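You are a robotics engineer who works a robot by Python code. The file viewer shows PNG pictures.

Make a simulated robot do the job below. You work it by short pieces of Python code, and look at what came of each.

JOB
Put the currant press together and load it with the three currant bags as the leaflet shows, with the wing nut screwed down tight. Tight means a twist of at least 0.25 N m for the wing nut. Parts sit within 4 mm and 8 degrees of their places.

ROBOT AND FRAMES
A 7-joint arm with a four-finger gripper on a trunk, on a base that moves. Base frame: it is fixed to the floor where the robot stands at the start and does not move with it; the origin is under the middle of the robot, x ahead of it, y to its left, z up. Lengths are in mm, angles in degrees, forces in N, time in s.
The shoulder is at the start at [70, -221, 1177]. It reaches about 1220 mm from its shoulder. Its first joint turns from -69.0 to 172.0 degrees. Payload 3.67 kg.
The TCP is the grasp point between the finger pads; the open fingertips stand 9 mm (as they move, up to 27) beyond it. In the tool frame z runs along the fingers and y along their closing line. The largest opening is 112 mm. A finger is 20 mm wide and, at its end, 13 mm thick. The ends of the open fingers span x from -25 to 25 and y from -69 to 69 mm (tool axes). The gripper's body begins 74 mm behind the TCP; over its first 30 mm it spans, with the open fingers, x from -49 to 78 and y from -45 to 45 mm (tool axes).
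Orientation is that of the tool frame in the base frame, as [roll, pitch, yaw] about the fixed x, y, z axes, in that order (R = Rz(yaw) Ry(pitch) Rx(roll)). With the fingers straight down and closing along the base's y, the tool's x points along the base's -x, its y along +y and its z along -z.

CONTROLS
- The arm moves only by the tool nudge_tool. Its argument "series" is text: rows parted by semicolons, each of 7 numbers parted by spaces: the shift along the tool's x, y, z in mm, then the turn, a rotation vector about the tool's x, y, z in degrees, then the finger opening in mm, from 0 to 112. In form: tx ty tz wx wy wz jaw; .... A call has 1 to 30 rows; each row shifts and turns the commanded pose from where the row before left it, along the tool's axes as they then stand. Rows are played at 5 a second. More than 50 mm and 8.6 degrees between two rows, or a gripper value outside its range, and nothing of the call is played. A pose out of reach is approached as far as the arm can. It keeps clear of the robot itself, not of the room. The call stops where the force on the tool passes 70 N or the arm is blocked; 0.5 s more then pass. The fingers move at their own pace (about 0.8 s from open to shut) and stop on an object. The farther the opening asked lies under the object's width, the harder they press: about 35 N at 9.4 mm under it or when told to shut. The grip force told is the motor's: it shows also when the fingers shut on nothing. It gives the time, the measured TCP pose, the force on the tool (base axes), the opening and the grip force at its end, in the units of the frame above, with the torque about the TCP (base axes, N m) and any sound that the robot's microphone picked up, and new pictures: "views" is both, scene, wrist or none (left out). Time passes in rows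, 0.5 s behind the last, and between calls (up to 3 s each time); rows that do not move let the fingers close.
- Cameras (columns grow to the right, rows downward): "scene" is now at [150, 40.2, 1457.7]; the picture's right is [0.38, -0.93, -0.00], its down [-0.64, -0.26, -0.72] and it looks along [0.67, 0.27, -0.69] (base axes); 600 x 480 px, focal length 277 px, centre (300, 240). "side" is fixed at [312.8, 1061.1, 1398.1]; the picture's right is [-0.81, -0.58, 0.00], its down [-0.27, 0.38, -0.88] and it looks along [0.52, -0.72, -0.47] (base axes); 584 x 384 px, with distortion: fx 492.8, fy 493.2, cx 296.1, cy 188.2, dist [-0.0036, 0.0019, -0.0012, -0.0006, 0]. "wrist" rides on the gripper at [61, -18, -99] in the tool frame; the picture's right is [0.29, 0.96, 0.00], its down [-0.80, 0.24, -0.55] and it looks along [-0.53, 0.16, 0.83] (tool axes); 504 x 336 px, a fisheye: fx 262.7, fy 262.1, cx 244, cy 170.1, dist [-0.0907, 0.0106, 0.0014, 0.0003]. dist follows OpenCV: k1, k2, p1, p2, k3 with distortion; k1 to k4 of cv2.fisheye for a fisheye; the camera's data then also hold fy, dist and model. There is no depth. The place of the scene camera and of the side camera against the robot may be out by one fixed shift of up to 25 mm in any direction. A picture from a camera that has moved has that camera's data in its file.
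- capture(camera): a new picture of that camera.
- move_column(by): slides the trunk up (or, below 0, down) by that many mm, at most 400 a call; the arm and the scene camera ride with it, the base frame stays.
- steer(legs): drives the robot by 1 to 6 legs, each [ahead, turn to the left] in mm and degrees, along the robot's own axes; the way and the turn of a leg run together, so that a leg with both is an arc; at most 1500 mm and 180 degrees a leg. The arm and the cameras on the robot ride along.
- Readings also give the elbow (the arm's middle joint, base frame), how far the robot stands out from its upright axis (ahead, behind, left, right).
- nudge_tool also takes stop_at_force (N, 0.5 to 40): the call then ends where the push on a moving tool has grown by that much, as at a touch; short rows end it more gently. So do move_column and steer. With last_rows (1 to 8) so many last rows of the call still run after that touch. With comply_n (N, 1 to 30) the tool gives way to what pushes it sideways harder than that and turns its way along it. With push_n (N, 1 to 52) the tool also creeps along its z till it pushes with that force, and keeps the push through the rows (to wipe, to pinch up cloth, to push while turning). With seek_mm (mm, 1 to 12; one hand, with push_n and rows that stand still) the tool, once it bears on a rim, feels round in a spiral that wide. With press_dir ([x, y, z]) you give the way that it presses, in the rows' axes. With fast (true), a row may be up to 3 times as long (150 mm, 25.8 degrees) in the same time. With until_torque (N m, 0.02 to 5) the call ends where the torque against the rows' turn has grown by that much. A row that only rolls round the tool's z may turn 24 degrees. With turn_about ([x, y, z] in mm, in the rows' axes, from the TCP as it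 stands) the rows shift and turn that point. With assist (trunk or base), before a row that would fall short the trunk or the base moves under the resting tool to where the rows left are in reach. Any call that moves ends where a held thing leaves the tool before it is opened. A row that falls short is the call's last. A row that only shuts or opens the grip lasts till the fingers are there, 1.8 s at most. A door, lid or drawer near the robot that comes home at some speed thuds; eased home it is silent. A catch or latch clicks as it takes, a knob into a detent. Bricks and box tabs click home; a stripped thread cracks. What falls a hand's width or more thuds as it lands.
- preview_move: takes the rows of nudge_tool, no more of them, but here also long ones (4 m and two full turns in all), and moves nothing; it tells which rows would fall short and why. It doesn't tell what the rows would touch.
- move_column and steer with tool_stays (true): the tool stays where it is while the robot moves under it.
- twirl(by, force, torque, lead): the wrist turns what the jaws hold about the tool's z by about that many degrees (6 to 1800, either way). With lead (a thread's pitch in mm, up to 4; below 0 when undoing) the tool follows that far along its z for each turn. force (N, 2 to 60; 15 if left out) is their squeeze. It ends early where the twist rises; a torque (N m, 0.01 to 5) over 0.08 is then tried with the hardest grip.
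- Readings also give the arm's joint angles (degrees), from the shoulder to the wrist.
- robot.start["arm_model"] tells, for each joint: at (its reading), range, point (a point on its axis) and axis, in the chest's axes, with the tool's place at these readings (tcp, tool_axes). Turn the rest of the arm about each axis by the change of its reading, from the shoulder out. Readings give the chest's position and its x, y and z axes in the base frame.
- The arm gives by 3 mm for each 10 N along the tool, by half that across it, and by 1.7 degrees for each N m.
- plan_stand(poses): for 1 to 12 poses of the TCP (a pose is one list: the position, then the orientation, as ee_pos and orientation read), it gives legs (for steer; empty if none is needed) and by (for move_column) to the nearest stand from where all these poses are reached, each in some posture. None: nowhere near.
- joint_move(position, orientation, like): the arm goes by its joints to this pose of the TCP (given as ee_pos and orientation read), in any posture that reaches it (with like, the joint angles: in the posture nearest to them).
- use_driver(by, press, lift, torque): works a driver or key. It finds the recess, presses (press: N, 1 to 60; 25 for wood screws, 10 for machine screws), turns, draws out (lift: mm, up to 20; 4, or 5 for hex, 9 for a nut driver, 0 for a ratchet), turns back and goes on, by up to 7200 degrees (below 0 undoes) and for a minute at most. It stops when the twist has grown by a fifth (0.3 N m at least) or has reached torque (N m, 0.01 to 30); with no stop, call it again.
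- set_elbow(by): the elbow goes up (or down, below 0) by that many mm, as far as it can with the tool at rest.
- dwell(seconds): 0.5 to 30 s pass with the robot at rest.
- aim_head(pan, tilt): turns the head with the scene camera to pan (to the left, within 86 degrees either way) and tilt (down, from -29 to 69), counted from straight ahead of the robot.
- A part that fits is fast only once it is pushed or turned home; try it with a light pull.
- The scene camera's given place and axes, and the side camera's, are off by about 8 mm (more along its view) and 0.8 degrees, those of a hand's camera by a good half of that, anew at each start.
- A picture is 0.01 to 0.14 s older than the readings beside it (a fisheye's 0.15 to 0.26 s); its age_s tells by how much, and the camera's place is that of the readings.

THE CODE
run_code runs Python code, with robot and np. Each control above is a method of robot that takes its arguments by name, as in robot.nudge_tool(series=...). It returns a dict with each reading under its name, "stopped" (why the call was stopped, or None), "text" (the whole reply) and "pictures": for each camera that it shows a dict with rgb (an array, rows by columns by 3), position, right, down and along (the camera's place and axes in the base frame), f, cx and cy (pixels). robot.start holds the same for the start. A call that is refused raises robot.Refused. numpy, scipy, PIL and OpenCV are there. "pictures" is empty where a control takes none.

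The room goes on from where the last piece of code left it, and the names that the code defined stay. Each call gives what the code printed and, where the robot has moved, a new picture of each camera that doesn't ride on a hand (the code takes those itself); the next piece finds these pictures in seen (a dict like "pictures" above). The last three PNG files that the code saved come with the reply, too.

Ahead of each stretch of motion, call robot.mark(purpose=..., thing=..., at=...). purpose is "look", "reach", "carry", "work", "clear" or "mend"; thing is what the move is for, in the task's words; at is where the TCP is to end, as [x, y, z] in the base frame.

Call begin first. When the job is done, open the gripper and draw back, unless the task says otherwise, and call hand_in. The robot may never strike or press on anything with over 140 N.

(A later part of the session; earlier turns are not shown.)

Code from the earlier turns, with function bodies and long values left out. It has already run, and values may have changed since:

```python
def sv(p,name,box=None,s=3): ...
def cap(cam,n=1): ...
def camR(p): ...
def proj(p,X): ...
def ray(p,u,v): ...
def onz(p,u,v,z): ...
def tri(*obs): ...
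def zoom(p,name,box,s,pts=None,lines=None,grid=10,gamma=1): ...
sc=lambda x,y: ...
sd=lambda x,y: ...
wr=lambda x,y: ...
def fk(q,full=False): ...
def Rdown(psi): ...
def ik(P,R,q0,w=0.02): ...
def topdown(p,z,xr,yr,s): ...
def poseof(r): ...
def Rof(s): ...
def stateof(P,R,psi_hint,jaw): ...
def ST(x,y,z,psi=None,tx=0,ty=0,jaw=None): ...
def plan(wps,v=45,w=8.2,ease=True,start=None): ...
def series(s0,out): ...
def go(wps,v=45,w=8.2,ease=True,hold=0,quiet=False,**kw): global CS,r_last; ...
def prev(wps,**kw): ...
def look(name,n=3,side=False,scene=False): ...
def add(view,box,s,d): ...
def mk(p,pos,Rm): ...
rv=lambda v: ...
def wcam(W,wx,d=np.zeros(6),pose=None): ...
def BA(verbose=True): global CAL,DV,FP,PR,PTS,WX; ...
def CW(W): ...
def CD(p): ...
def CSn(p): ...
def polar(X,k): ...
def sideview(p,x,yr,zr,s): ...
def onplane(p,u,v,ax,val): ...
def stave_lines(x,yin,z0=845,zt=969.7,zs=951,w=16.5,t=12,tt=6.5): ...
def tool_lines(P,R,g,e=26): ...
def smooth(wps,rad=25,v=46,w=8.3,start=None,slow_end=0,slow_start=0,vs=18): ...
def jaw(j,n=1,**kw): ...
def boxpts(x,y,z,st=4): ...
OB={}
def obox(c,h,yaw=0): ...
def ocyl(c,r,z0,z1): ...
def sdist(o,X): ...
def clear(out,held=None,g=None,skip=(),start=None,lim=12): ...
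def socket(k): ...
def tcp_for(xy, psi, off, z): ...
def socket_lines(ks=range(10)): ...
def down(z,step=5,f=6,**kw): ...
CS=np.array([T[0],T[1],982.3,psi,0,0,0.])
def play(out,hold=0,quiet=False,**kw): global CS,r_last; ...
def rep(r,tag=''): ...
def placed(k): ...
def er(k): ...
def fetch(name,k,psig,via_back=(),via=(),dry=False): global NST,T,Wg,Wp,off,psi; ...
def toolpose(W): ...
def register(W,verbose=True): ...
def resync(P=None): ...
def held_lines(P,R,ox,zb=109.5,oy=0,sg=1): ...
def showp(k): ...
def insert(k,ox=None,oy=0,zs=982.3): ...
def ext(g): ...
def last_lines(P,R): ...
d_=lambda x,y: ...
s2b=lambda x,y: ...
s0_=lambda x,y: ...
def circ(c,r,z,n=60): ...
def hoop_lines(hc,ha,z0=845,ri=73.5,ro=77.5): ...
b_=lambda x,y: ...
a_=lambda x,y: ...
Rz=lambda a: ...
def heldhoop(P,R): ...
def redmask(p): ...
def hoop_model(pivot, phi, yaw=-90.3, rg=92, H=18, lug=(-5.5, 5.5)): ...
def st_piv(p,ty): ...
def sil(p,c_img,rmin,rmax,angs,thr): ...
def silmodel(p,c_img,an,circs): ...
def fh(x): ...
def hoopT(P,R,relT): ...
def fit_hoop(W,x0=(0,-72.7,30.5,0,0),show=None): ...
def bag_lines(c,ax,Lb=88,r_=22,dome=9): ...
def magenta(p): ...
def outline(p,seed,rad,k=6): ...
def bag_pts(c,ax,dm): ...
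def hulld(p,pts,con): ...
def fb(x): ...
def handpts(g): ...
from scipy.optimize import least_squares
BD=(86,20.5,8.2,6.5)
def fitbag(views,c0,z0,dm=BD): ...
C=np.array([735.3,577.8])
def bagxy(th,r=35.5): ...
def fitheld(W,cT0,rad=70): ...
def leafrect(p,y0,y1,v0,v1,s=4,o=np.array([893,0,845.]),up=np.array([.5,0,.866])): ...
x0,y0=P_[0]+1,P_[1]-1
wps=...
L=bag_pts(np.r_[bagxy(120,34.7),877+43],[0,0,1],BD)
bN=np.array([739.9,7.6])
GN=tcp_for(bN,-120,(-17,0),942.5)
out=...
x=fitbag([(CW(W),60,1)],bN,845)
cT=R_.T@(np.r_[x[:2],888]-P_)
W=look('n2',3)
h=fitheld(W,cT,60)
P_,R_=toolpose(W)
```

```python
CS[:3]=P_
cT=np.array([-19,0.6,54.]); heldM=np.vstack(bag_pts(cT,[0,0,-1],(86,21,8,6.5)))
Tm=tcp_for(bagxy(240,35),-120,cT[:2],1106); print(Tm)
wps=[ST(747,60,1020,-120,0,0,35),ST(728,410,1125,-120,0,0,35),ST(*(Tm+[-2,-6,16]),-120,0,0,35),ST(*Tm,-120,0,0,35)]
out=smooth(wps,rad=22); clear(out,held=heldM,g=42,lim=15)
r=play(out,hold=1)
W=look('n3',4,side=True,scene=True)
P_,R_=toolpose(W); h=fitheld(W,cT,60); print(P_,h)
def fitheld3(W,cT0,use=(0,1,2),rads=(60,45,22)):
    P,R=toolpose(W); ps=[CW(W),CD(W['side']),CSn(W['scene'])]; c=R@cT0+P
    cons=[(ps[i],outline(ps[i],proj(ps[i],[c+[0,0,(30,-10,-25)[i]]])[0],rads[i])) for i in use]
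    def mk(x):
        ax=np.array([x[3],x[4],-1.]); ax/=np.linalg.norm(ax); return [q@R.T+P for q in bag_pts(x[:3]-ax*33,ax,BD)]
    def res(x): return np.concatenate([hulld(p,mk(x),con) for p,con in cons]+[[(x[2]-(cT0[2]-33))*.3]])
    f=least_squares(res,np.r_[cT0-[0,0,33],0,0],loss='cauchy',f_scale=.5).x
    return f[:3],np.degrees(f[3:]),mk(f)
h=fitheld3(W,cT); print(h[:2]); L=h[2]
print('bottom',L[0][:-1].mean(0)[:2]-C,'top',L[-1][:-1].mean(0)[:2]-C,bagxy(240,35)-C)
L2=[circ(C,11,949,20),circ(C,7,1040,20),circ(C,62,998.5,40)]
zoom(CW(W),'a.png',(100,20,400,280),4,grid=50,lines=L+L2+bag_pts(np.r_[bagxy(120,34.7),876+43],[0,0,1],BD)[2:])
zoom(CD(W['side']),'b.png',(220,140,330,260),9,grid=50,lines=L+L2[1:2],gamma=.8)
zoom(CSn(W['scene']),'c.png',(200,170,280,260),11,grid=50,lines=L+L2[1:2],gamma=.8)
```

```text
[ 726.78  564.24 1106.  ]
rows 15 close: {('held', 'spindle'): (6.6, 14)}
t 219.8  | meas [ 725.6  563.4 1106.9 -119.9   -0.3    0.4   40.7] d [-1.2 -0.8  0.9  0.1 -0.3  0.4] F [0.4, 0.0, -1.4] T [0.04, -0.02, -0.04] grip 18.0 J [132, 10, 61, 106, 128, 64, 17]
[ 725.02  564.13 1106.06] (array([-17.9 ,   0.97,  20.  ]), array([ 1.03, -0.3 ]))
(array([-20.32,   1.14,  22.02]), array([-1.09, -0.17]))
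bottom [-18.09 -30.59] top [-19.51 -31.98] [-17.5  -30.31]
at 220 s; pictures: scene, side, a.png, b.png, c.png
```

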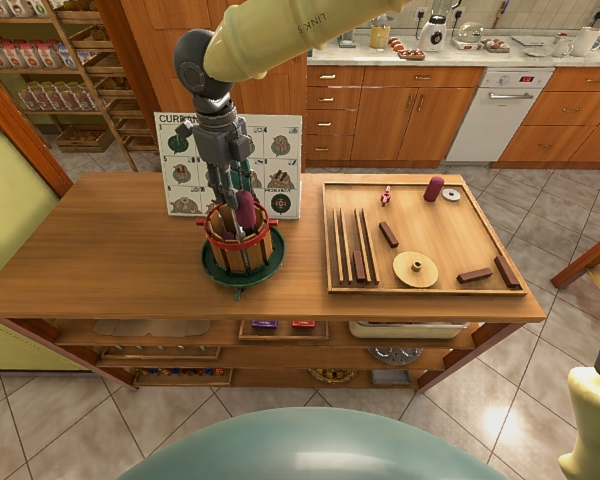

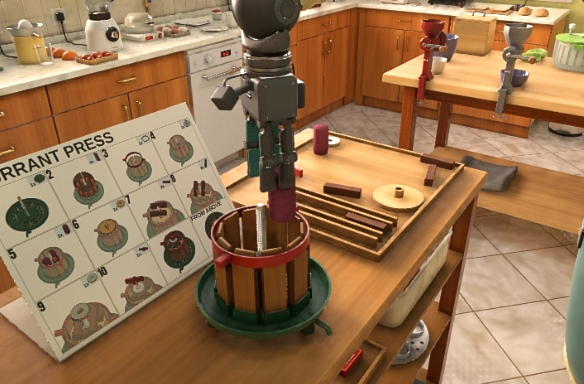

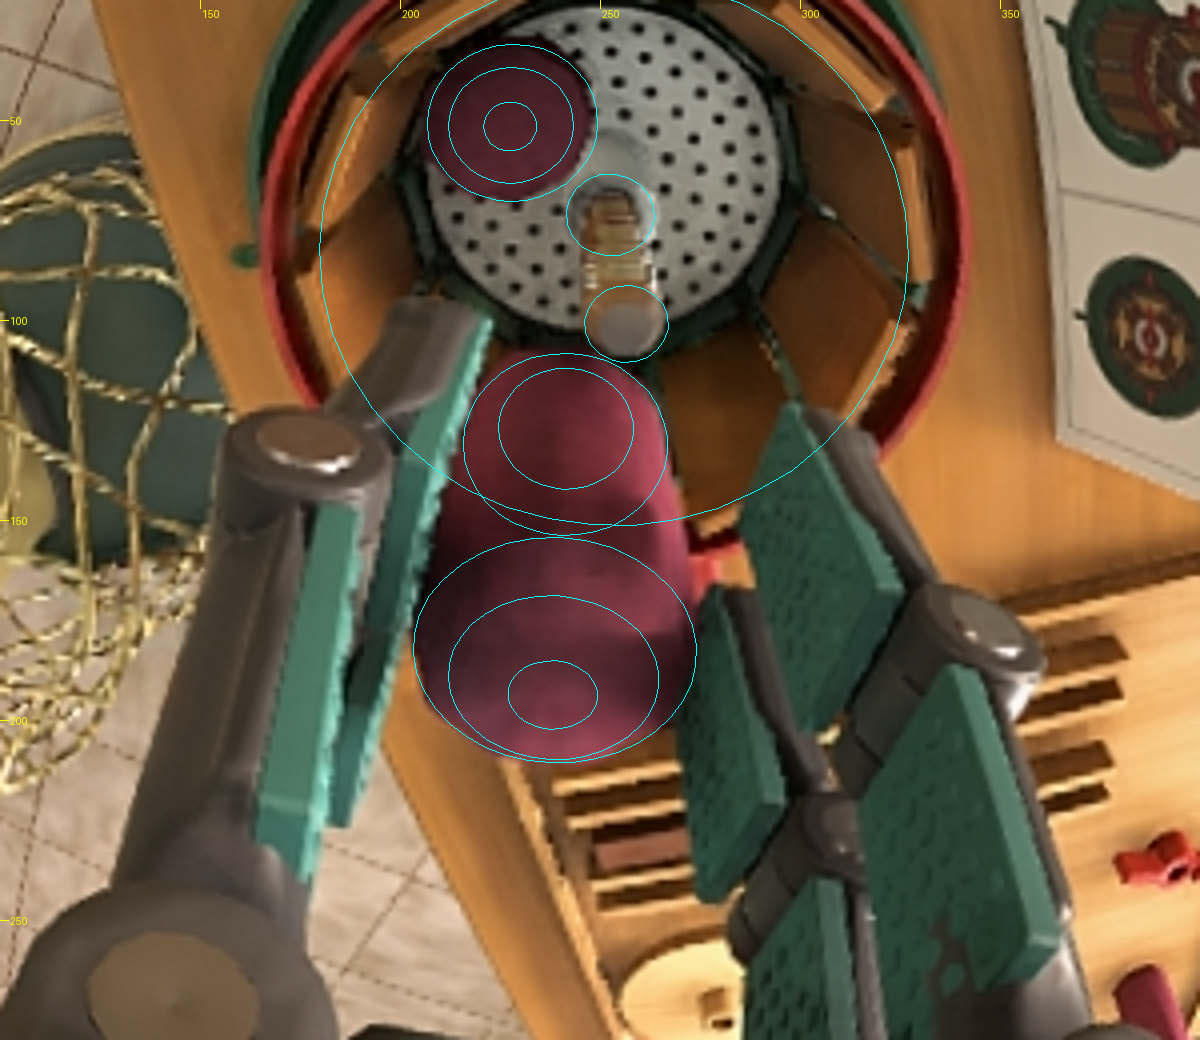

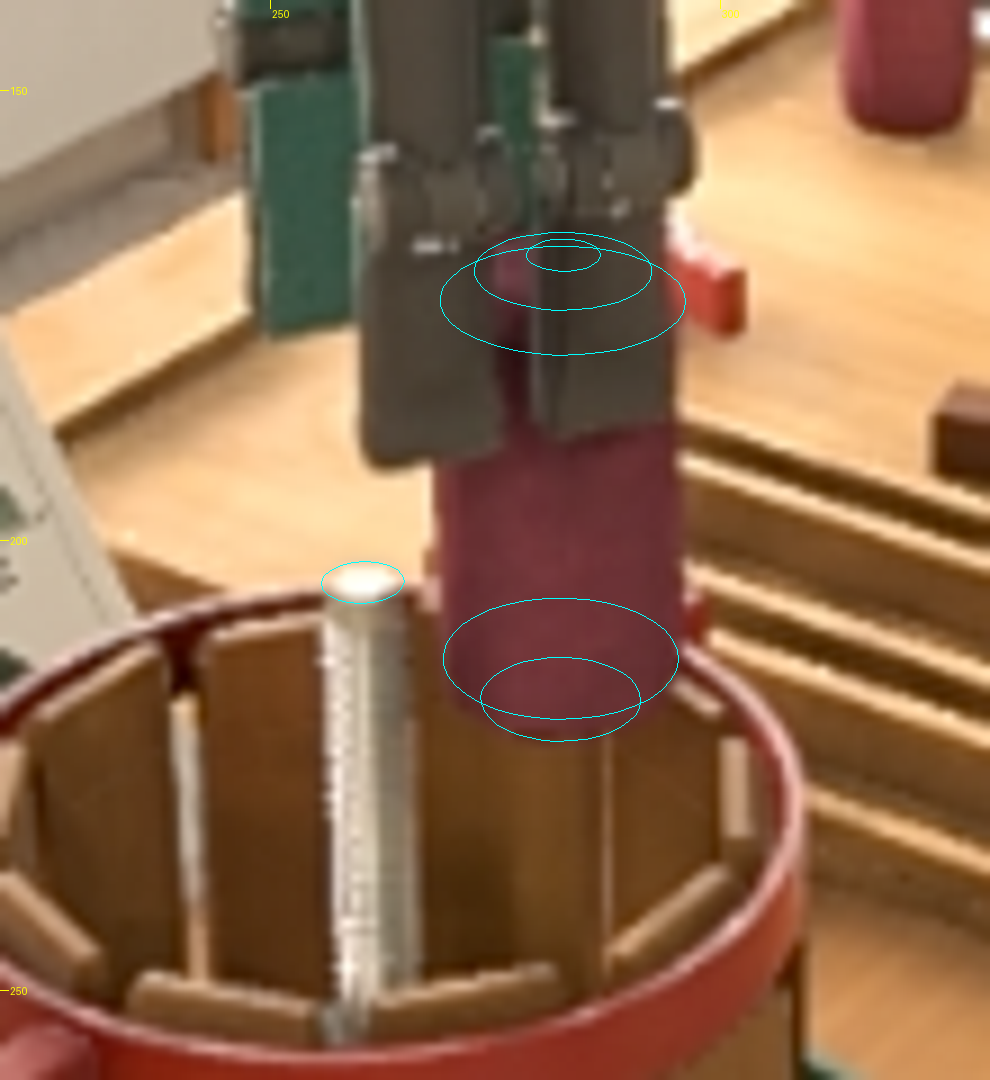

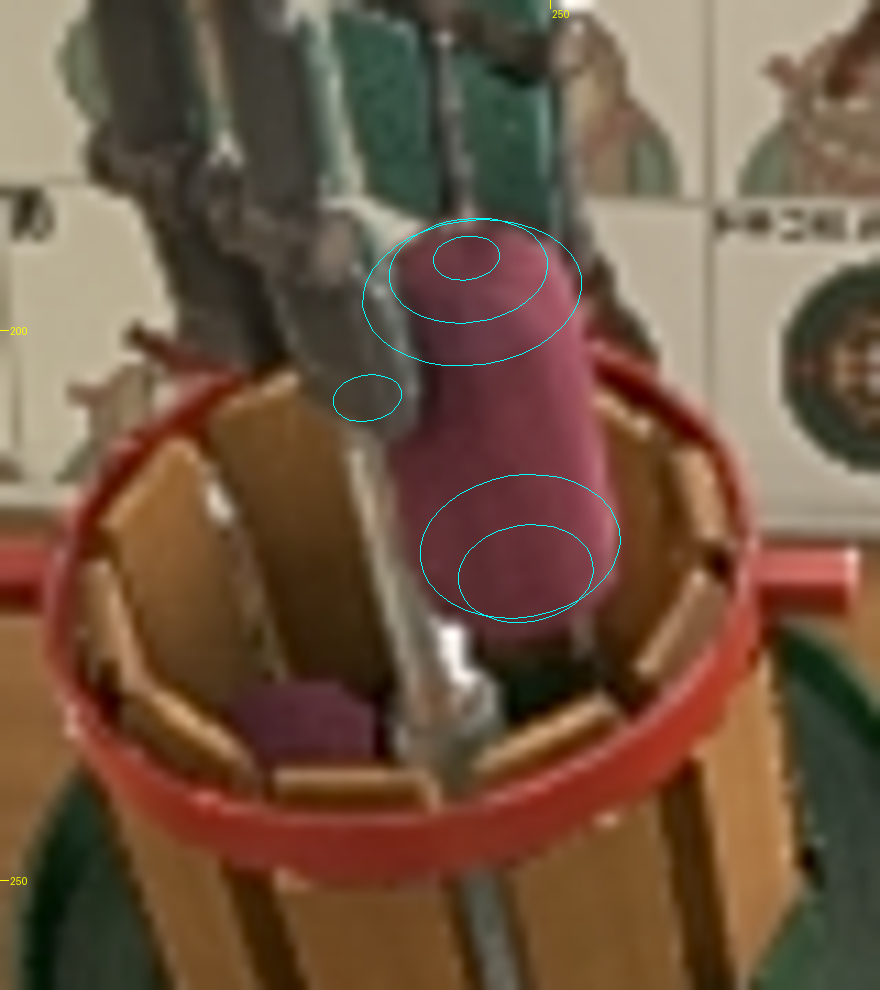

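```python
CS[:3]=P_
cT=np.array([-19,0.8,54.])
Tm=tcp_for(bagxy(240,34.8),-120,cT[:2],1055); print(Tm)
robot.mark(purpose='carry',thing='currant bag',at=[727,564,989])
out=[ST(Tm[0]-.3,Tm[1],1092,-120,0,0,35),ST(Tm[0]-.5,Tm[1],1072,-120,0,0,35),ST(Tm[0]-.7,Tm[1],1055,-120,0,0,35)]
r=play(out)
r=down(989,step=5,f=2.5)
W=look('n4',3,side=True,scene=True)
P_,R_=toolpose(W); print(P_, CS)
b=R_@cT+P_; print('bag',b, b[:2]-C, np.hypot(*(b[:2]-C)), np.degrees(np.arctan2(*(b[:2]-C)[::-1])))
L=[x@R_.T+P_ for x in bag_pts(cT,[0,0,-1],BD)]
L2=[circ(C,11,949,20),circ(C,62,998.5,40)]
zoom(CW(W),'a.png',(80,0,400,300),4,grid=50,lines=L[2:]+L2+bag_pts(np.r_[bagxy(120,34.7),876+43],[0,0,1],BD)[2:],gamma=.7)
zoom(CSn(W['scene']),'b.png',(195,185,290,290),9,grid=50,lines=L[2:],gamma=.7)
```

```text
[ 726.71  564.52 1055.  ]
t 221.2  | meas [ 727.4  565.  1056.  -119.9   -0.2    0.3   40.7] d [ 1.4  0.5  1.   0.1 -0.2  0.3] F [0.0, -0.5, -0.7] T [0.04, 0.0, 0.04] grip 18.1 J [130, 9, 58, 107, 126, 60, 19]
t 225.3  | meas [ 727.   565.4  989.7 -119.9   -0.2    0.3   40.7] d [ 1.   0.9  0.7  0.1 -0.2  0.3] F [0.2, 0.4, -1.5] T [0.03, 0.02, -0.02] grip 18.3 J [126, 7, 55, 108, 121, 55, 21]
[726.44 565.41 989.26] [ 726.01  564.52  989.   -120.      0.      0.     35.  ]
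bag [717.84 548.57 935.22] [-17.46 -29.23] 34.0467879471244 -120.86034345301599
at 225 s; pictures: scene, side, a.png, b.png
```

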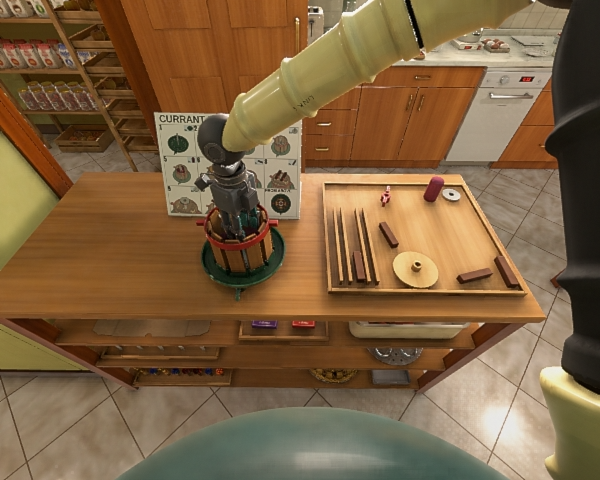

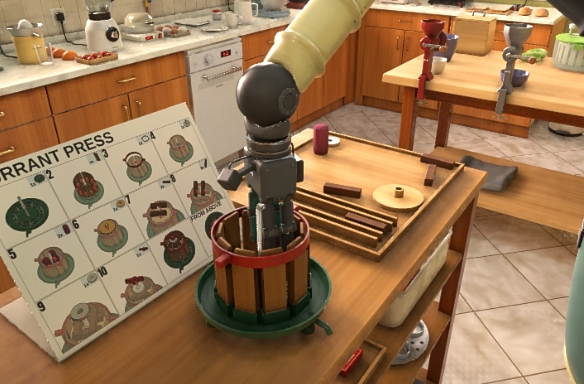

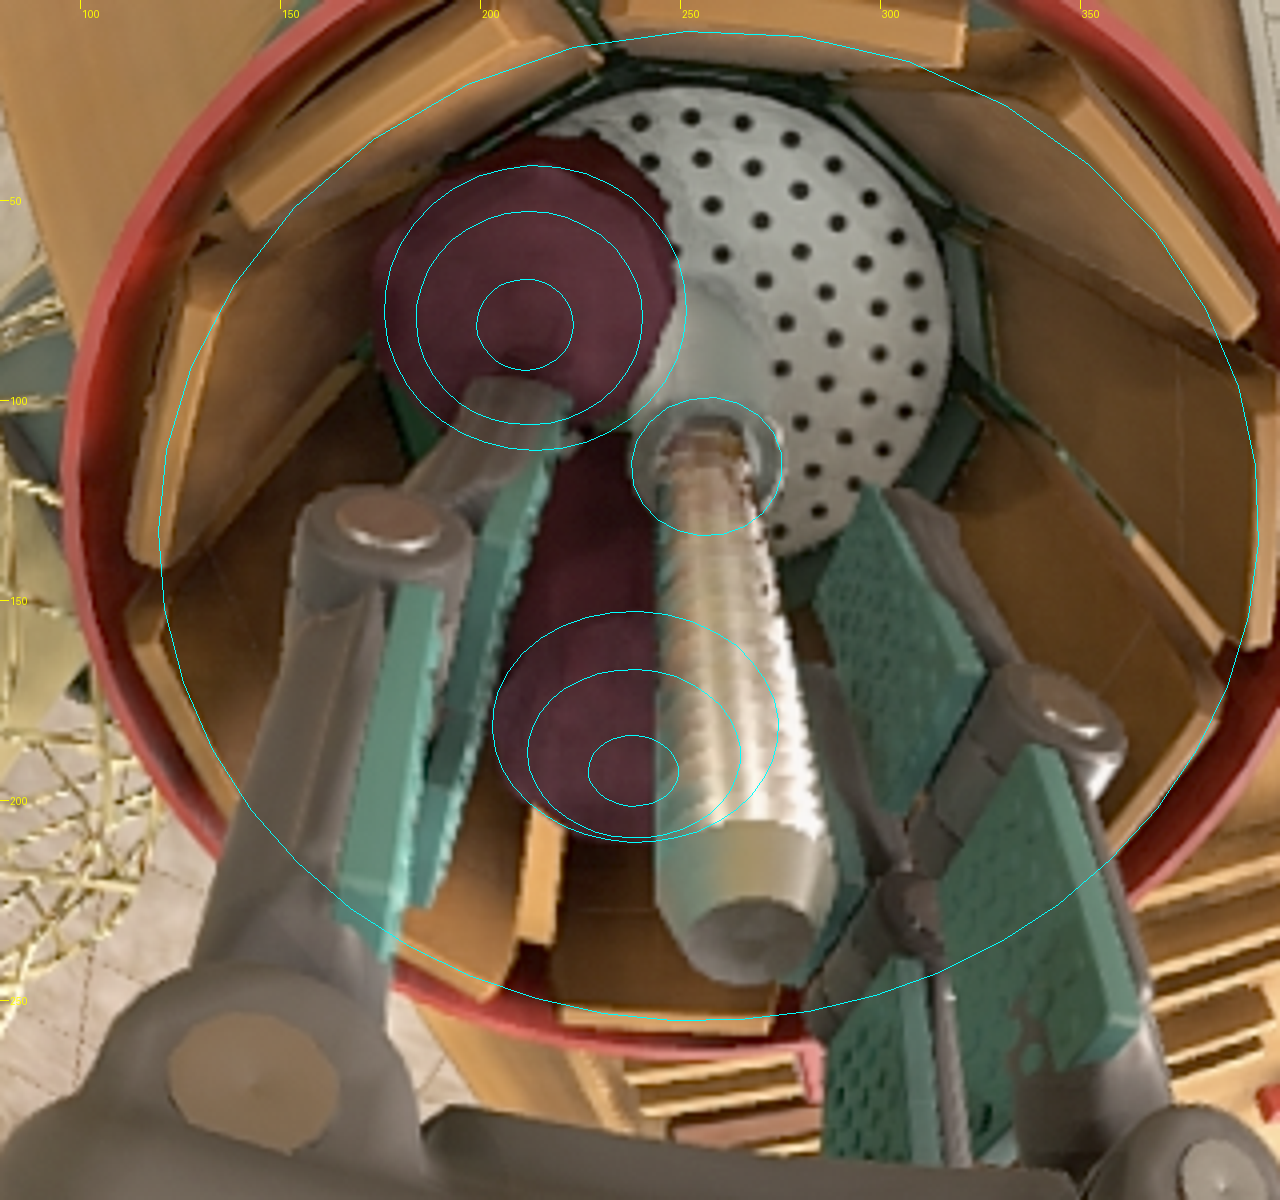

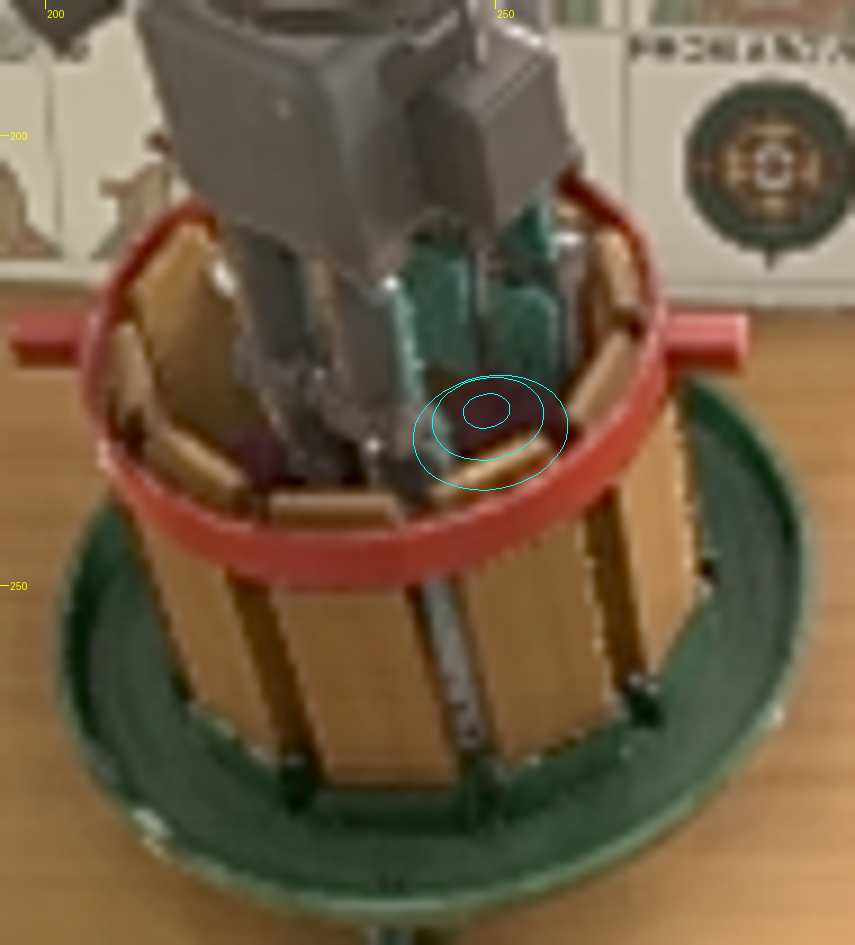

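```python
CS[:3]=P_
s=CS.copy(); s[2]-=1.5; s[1]-=.6
s2=s.copy(); s2[6]=45
r=play([s,s2],hold=1)
W=look('n5',3,side=True,scene=True)
P_,R_=toolpose(W); print(P_, CS)
LB=sum([bag_pts(np.r_[bagxy(t,35),876+43],[0,0,1],BD)[2:] for t in (120,240)],[])
zoom(CW(W),'a.png',(80,0,400,300),4,grid=50,lines=LB+L2,gamma=.6)
```

```text
t 226.1  | meas [ 726.4  564.2  988.6 -119.9   -0.2    0.3   45. ] d [-0.  -0.6  0.8  0.1 -0.2  0.3] F [-1.1, -0.2, -0.4] T [-0.01, -0.02, 0.02] grip 0.0 J [126, 7, 55, 108, 121, 55, 22]
[726.07 564.19 988.32] [ 726.44  564.81  987.76 -120.      0.      0.     45.  ]
at 226 s; pictures: scene, side, a.png
```

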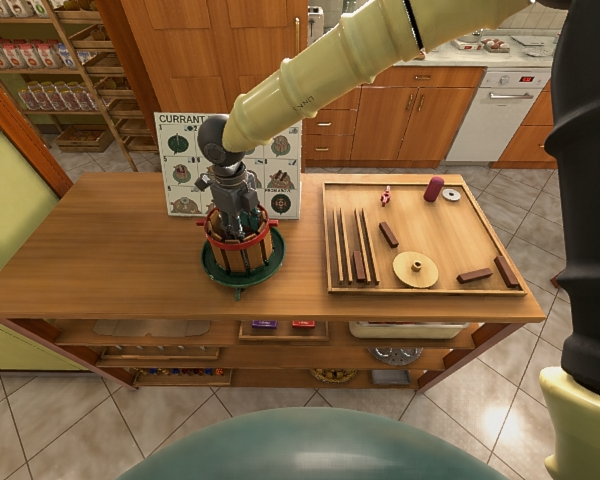

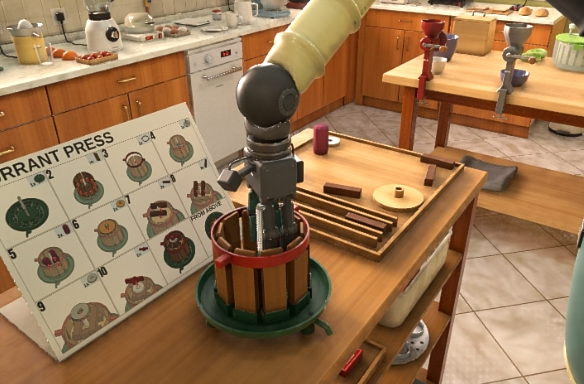

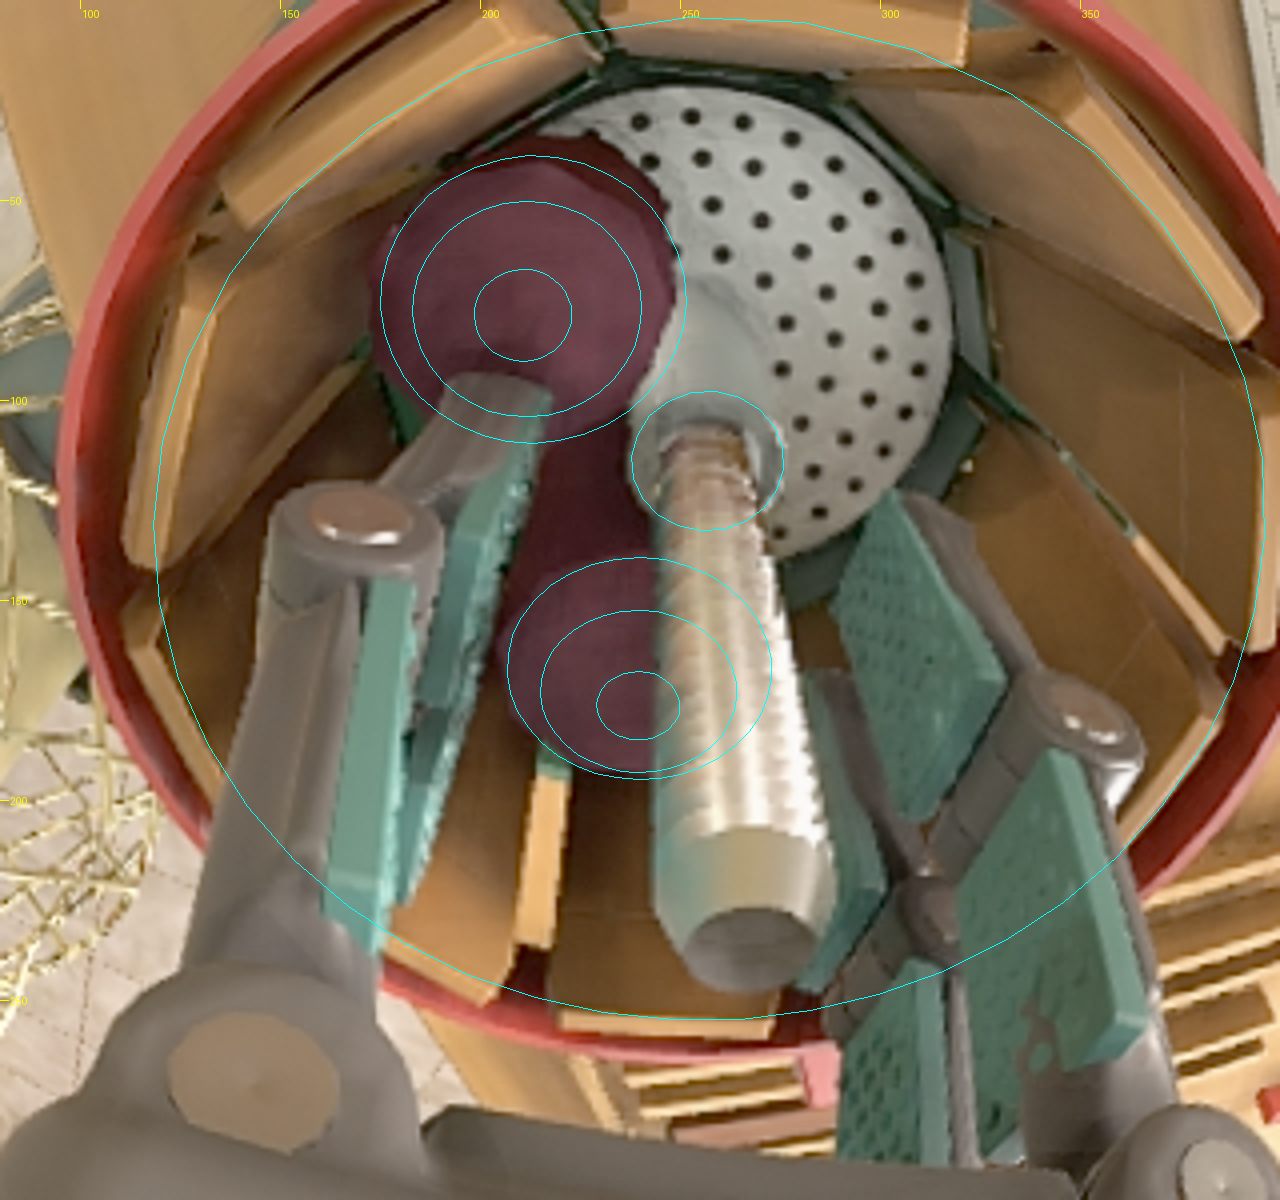

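```python
CS[:3]=P_
OB['bag2']=ocyl(bagxy(240,34.7),21,877,962)
bF=np.array([1001.,-4]); GF=tcp_for(bF,-180,(18,0),942.5)
x0,y0=P_[0],P_[1]
wps=[ST(x0,y0,1105,-120,0,0,45),ST(800,420,1100,-138,0,0,52),ST(GF[0]-15,GF[1]+40,1025,-178,0,0,58),ST(GF[0],GF[1],GF[2]+32,-180,0,0,58)]
out=smooth(wps,rad=26,slow_start=10)
clear(out,skip=('bag1',),lim=10); print(prev(wps))
robot.mark(purpose='reach',thing='currant bag',at=GF.round().tolist())
r=play(out,hold=1)
W=look('f0',3,side=True,scene=True)
P_,R_=toolpose(W); print(P_, CS)
x=fitbag([(CW(W),60,1)],bF,845); print(x, R_.T@(np.r_[x[:2],920]-P_))
zoom(CW(W),'a.png',(0,0,504,336),2.6,grid=50,lines=bag_pts(np.r_[x[:2],845+43],[0,0,1],BD))
zoom(CSn(W['scene']),'b.png',(195,185,290,290),9,grid=50,lines=LB,gamma=.7)
```

```text
rows 19 close: {('hand', 'S8'): (5.3, 0), ('hand', 'S5'): (5.5, 0), ('hand', 'bag2'): (7.0, 0), ('hand', 'S6'): (8.5, 0)}
every row is in reach
t 230.5  | meas [ 983.9   -2.2  975.4 -179.7    0.     0.1   57.1] d [0.9 1.8 0.9 0.3 0.  0.1] F [-0.9, -0.3, 0.3] T [0.0, -0.03, -0.02] grip 0.0 J [124, 42, 32, 81, 123, 65, 20]
[984.03  -2.57 974.72] [ 983.    -4.   974.5 -180.     0.     0.    58. ]
[998.54  -2.28  83.71  21.  ] [14.47 -0.31 54.73]
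at 231 s; pictures: scene, side, a.png, b.png
```

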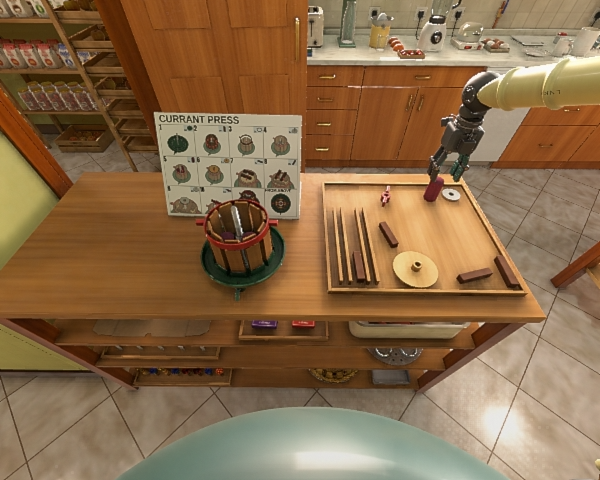

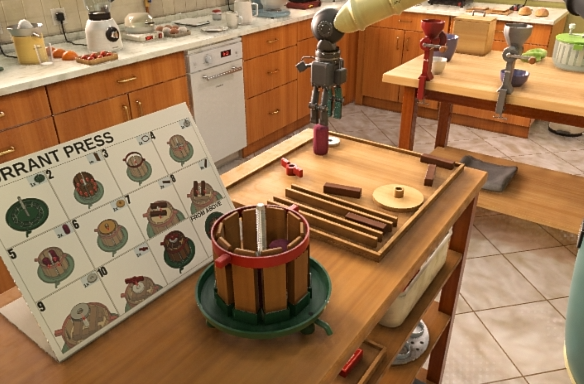

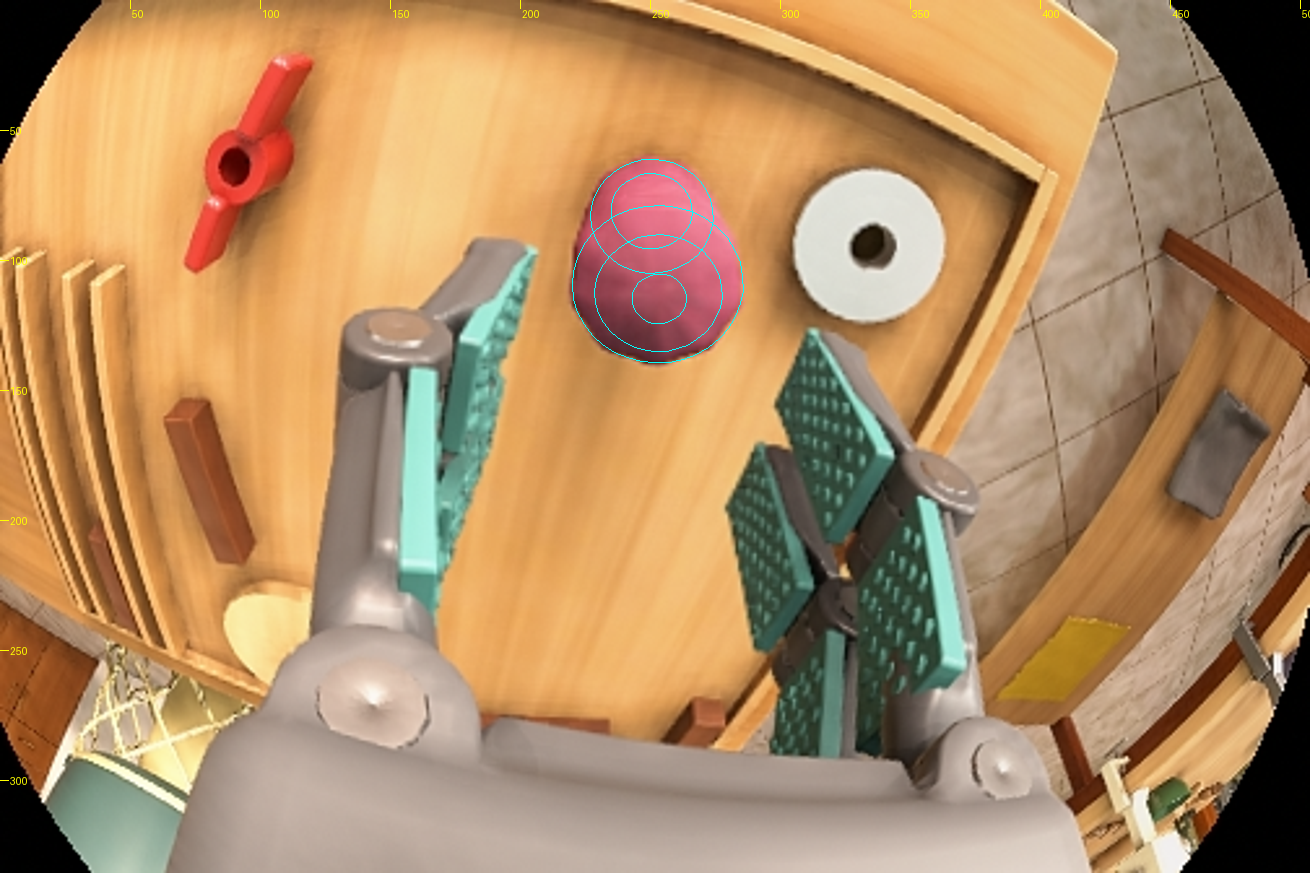

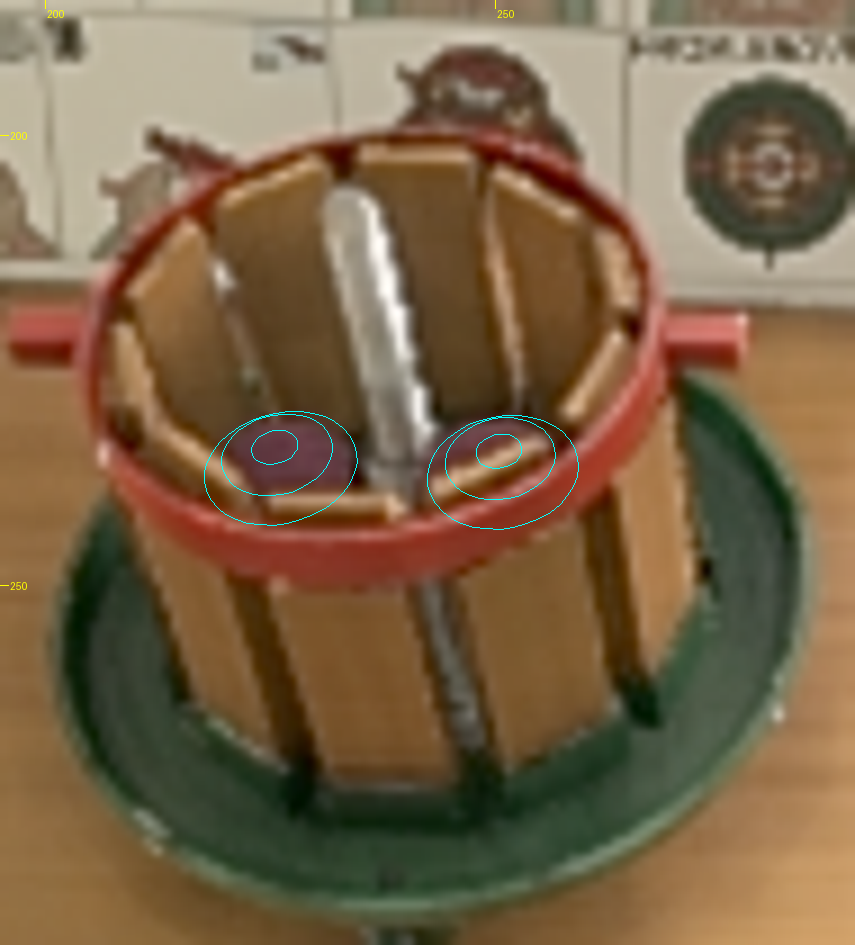

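```python
CS[:3]=P_
bF=np.array([998.7,-2.4]); GF=tcp_for(bF,-180,(17,0),942.)
OB.pop('bagF')
out=[ST(GF[0]-.3,GF[1],962,-180,0,0,56),ST(GF[0]-.5,GF[1],950,-180,0,0,54),ST(GF[0]-.6,GF[1],GF[2],-180,0,0,50),ST(GF[0]-.6,GF[1],GF[2],-180,0,0,35),ST(GF[0]-.6,GF[1],GF[2],-180,0,0,35)]
r=play(out)
W=look('f1',3); P_,R_=toolpose(W); print(P_)
cT=np.array([17,0,54.]); h0=fitheld(W,cT); print(h0)
CS[:3]=P_
robot.mark(purpose='carry',thing='currant bag',at=[753,578,988])
r=play([CS+[0,0,10,0,0,0,0],CS+[-2,2,30,0,0,0,0]],hold=1)
W=look('f2',3); h=fitheld(W,cT); print(h); P_,R_=toolpose(W)
if not r['stopped'] and np.abs(h[0]-h0[0]).max()<2.5 and abs(h[1][0])<4:
    CS[:3]=P_
    cT=np.array([h[0][0],h[0][1],54.]); heldM=np.vstack(bag_pts(cT,[0,0,-1],(86,21,8,6.5)))
    Tm=tcp_for(bagxy(0,35),-180,cT[:2],1106); print(Tm)
    wps=[ST(965,40,1020,-180,0,0,35),ST(790,420,1125,-180,0,0,35),ST(*(Tm+[6,-8,16]),-180,0,0,35),ST(*Tm,-180,0,0,35)]
    out=smooth(wps,rad=22)
    if clear(out,held=heldM,g=42,lim=15)>4:
        r=play(out,hold=1)
W=look('f3',4,side=True,scene=True)
P_,R_=toolpose(W); print(P_,fitheld(W,cT))
h=fitheld3(W,cT); print(h[:2]); L=h[2]
print('bottom',L[0][:-1].mean(0)[:2]-C,'top',L[-1][:-1].mean(0)[:2]-C,bagxy(0,35)-C)
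L2=[circ(C,11,949,20),circ(C,7,1040,20),circ(C,62,998.5,40)]
zoom(CW(W),'a.png',(100,20,400,280),4,grid=50,lines=L+L2+LB)
zoom(CD(W['side']),'b.png',(200,140,320,260),9,grid=50,lines=L+L2[1:2],gamma=.8)
zoom(CSn(W['scene']),'c.png',(195,160,285,260),10,grid=50,lines=L+L2[1:2],gamma=.8)
```

```text
t 232.1  | meas [ 982.6   -2.6  942.9 -180.2   -0.     0.1   40.6] d [ 1.5 -0.2  0.9 -0.2 -0.   0.1] F [-0.7, 0.0, 1.1] T [0.04, -0.04, 0.01] grip 20.4 J [122, 42, 32, 82, 122, 62, 21]
[982.1   -2.27 942.81]
(array([17.78,  0.6 , 20.96]), array([ 0.74, -0.16]))
t 233.3  | meas [ 980.7   -1.5  971.9 -180.2   -0.    -0.    40.6] d [ 0.6 -1.2 -0.9 -0.2 -0.  -0. ] F [-0.1, 0.6, -1.2] T [-0.01, 0.02, -0.02] grip 19.9 J [125, 41, 32, 82, 123, 64, 21]
(array([17.62,  0.73, 21.26]), array([ 0.67, -0.13]))
[ 752.68  578.53 1106.  ]
rows 16 close: {('held', 'spindle'): (6.7, 15)}
t 237.2  | meas [ 751.3  576.7 1104.6 -180.2   -0.    -0.    40.6] d [-1.4 -1.8 -1.4 -0.2 -0.  -0. ] F [0.4, 0.6, -1.1] T [-0.04, 0.02, -0.02] grip 20.0 J [138, 4, 52, 102, 139, 59, 68]
[ 750.44  577.17 1104.14] (array([17.23,  0.42, 20.62]), array([-0.53, -0.2 ]))
(array([17.47,  0.33, 20.25]), array([-0.36, -0.69]))
bottom [32.98 -1.88] top [32.54 -0.88] [35.  0.]
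at 237 s; pictures: scene, side, a.png, b.png, c.png
```

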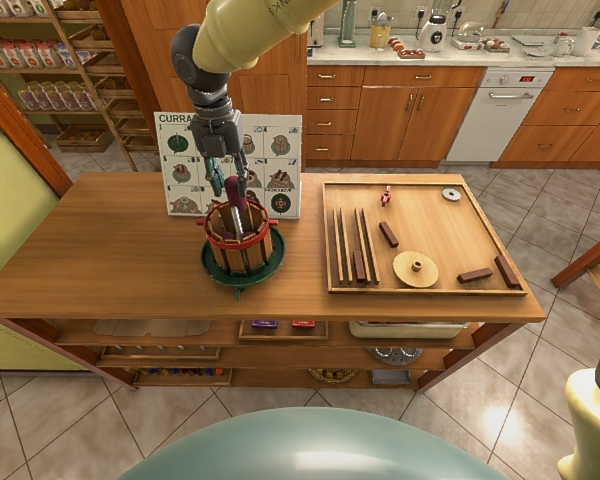

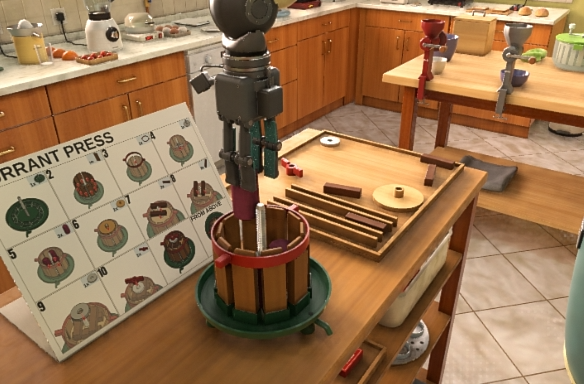

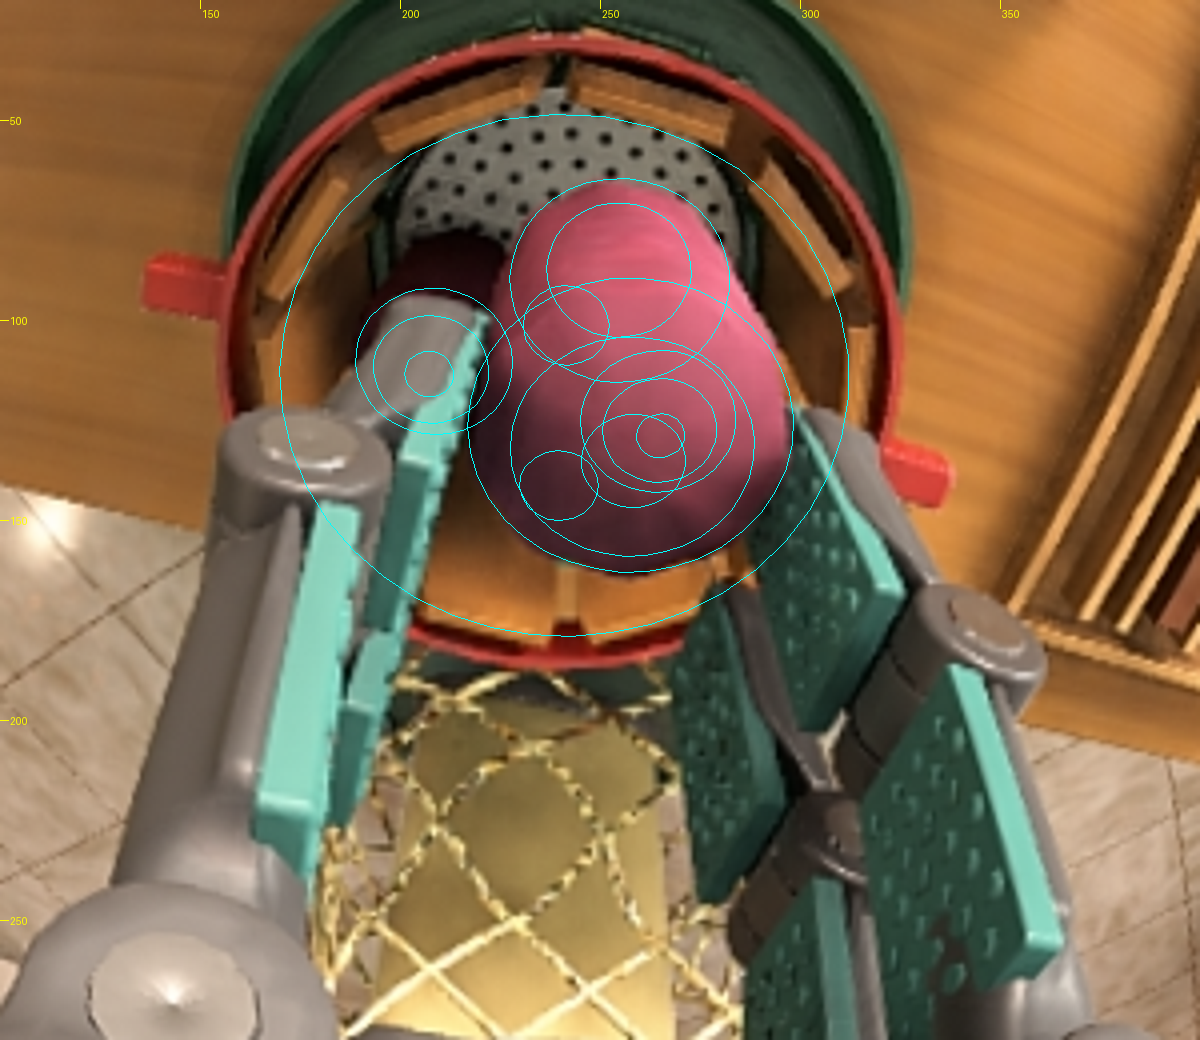

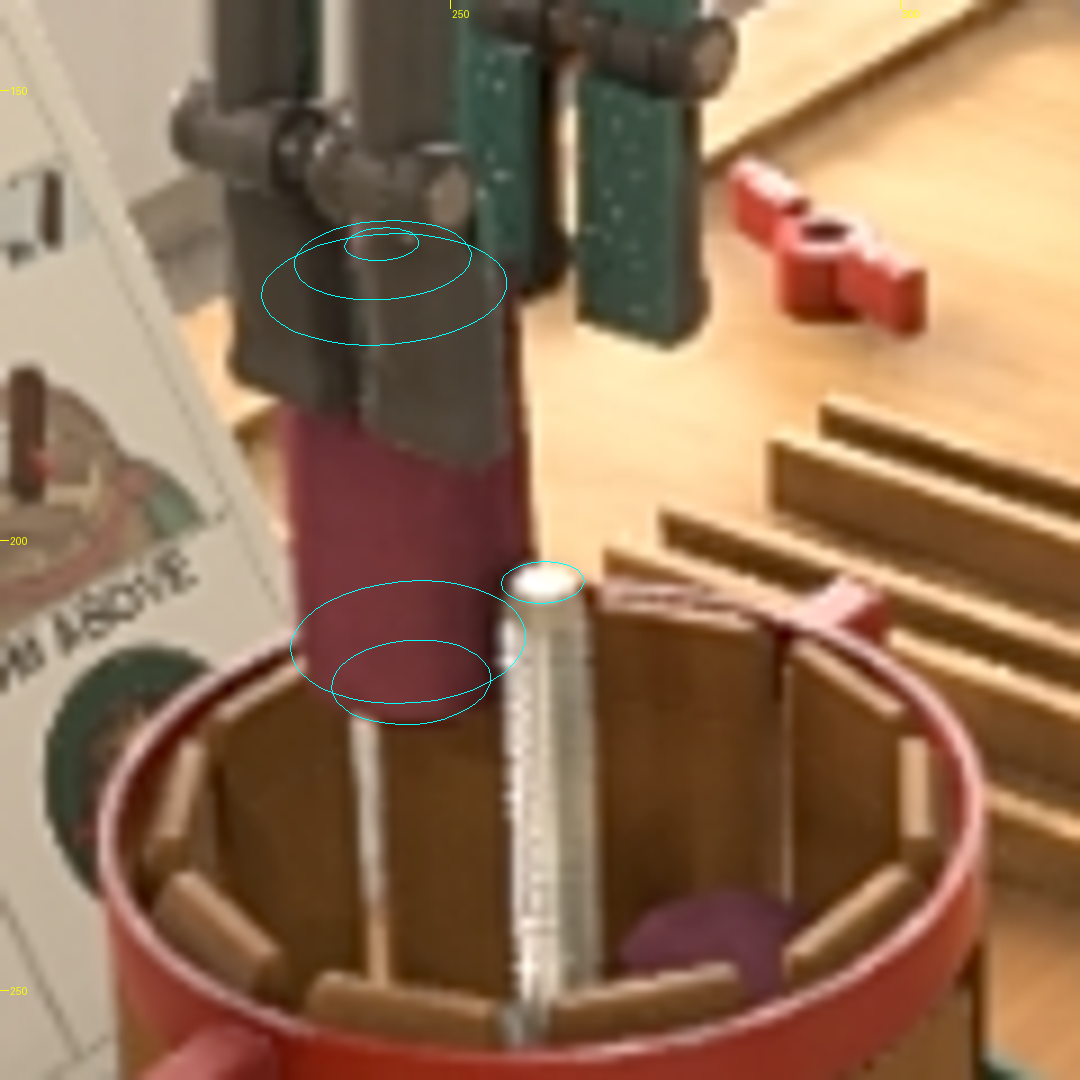

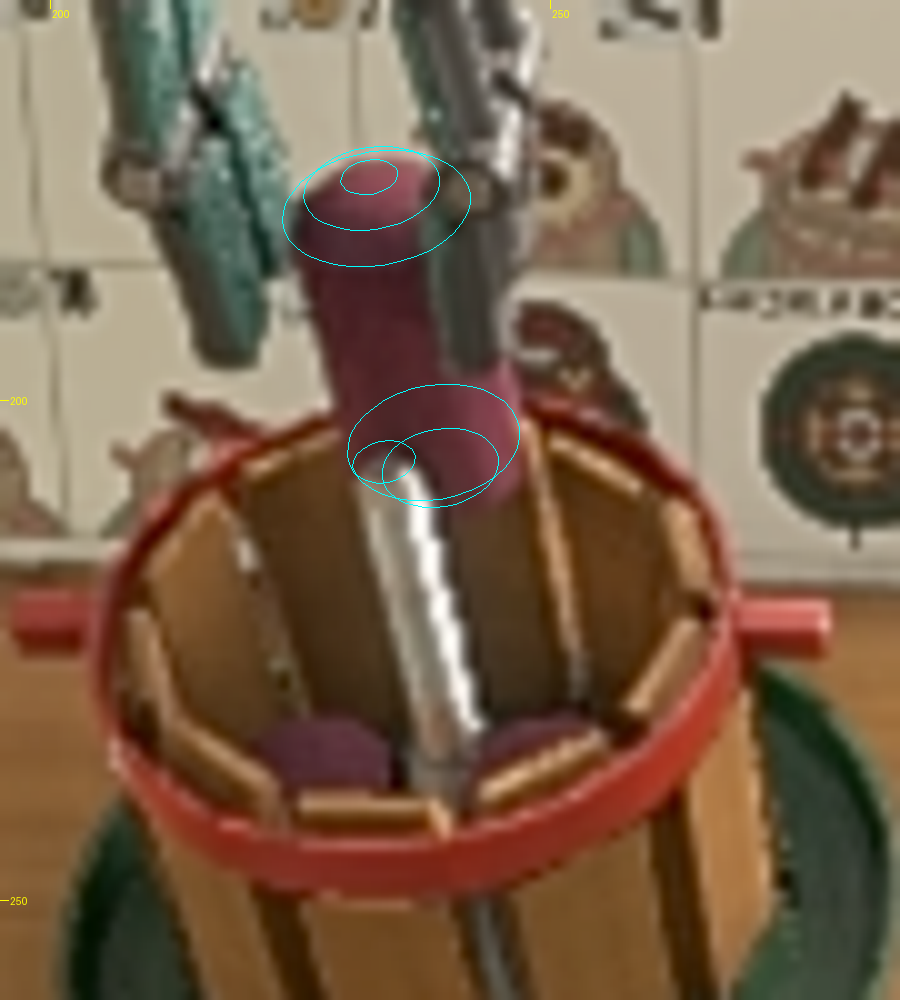

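```python
CS[:3]=P_
cT=np.array([17.4,0.4,54.])
Tm=tcp_for(bagxy(0,35),-180,cT[:2],1055); print(Tm)
robot.mark(purpose='carry',thing='currant bag',at=[753,578,988])
out=[ST(Tm[0]-.3,Tm[1],1092,-180,0,0,35),ST(Tm[0]-.4,Tm[1],1072,-180,0,0,35),ST(Tm[0]-.5,Tm[1],1055,-180,0,0,35)]
r=play(out)
r=down(988,step=5,f=2.5)
W=look('f4',3,side=True,scene=True)
P_,R_=toolpose(W); print(P_, CS)
b=R_@cT+P_; print('bag',b, b[:2]-C)
L=[x@R_.T+P_ for x in bag_pts(cT,[0,0,-1],BD)]
L2=[circ(C,11,949,20),circ(C,62,998.5,40)]
zoom(CW(W),'a.png',(80,0,400,300),4,grid=50,lines=L[2:]+L2+LB,gamma=.7)
```

```text
[ 752.9  578.2 1055. ]
t 238.3  | meas [ 752.3  579.6 1056.8 -180.2   -0.1   -0.    40.6] d [-0.1  1.4  1.8 -0.2 -0.1 -0. ] F [-1.0, 0.6, -0.2] T [-0.01, 0.02, -0.01] grip 20.7 J [135, 2, 50, 103, 137, 55, 69]
t 241.4  | meas [ 754.   578.4  988.7 -180.2   -0.1   -0.    40.6] d [ 1.6  0.2  0.7 -0.2 -0.1 -0. ] F [0.0, 0.5, -1.6] T [-0.01, 0.02, -0.01] grip 19.8 J [132, 0, 47, 104, 134, 49, 71]
[752.9  579.44 988.75] [ 752.4  578.2  988.  -180.     0.     0.    35. ]
bag [770.25 578.91 934.74] [34.95  1.11]
at 241 s; pictures: scene, side, a.png
```

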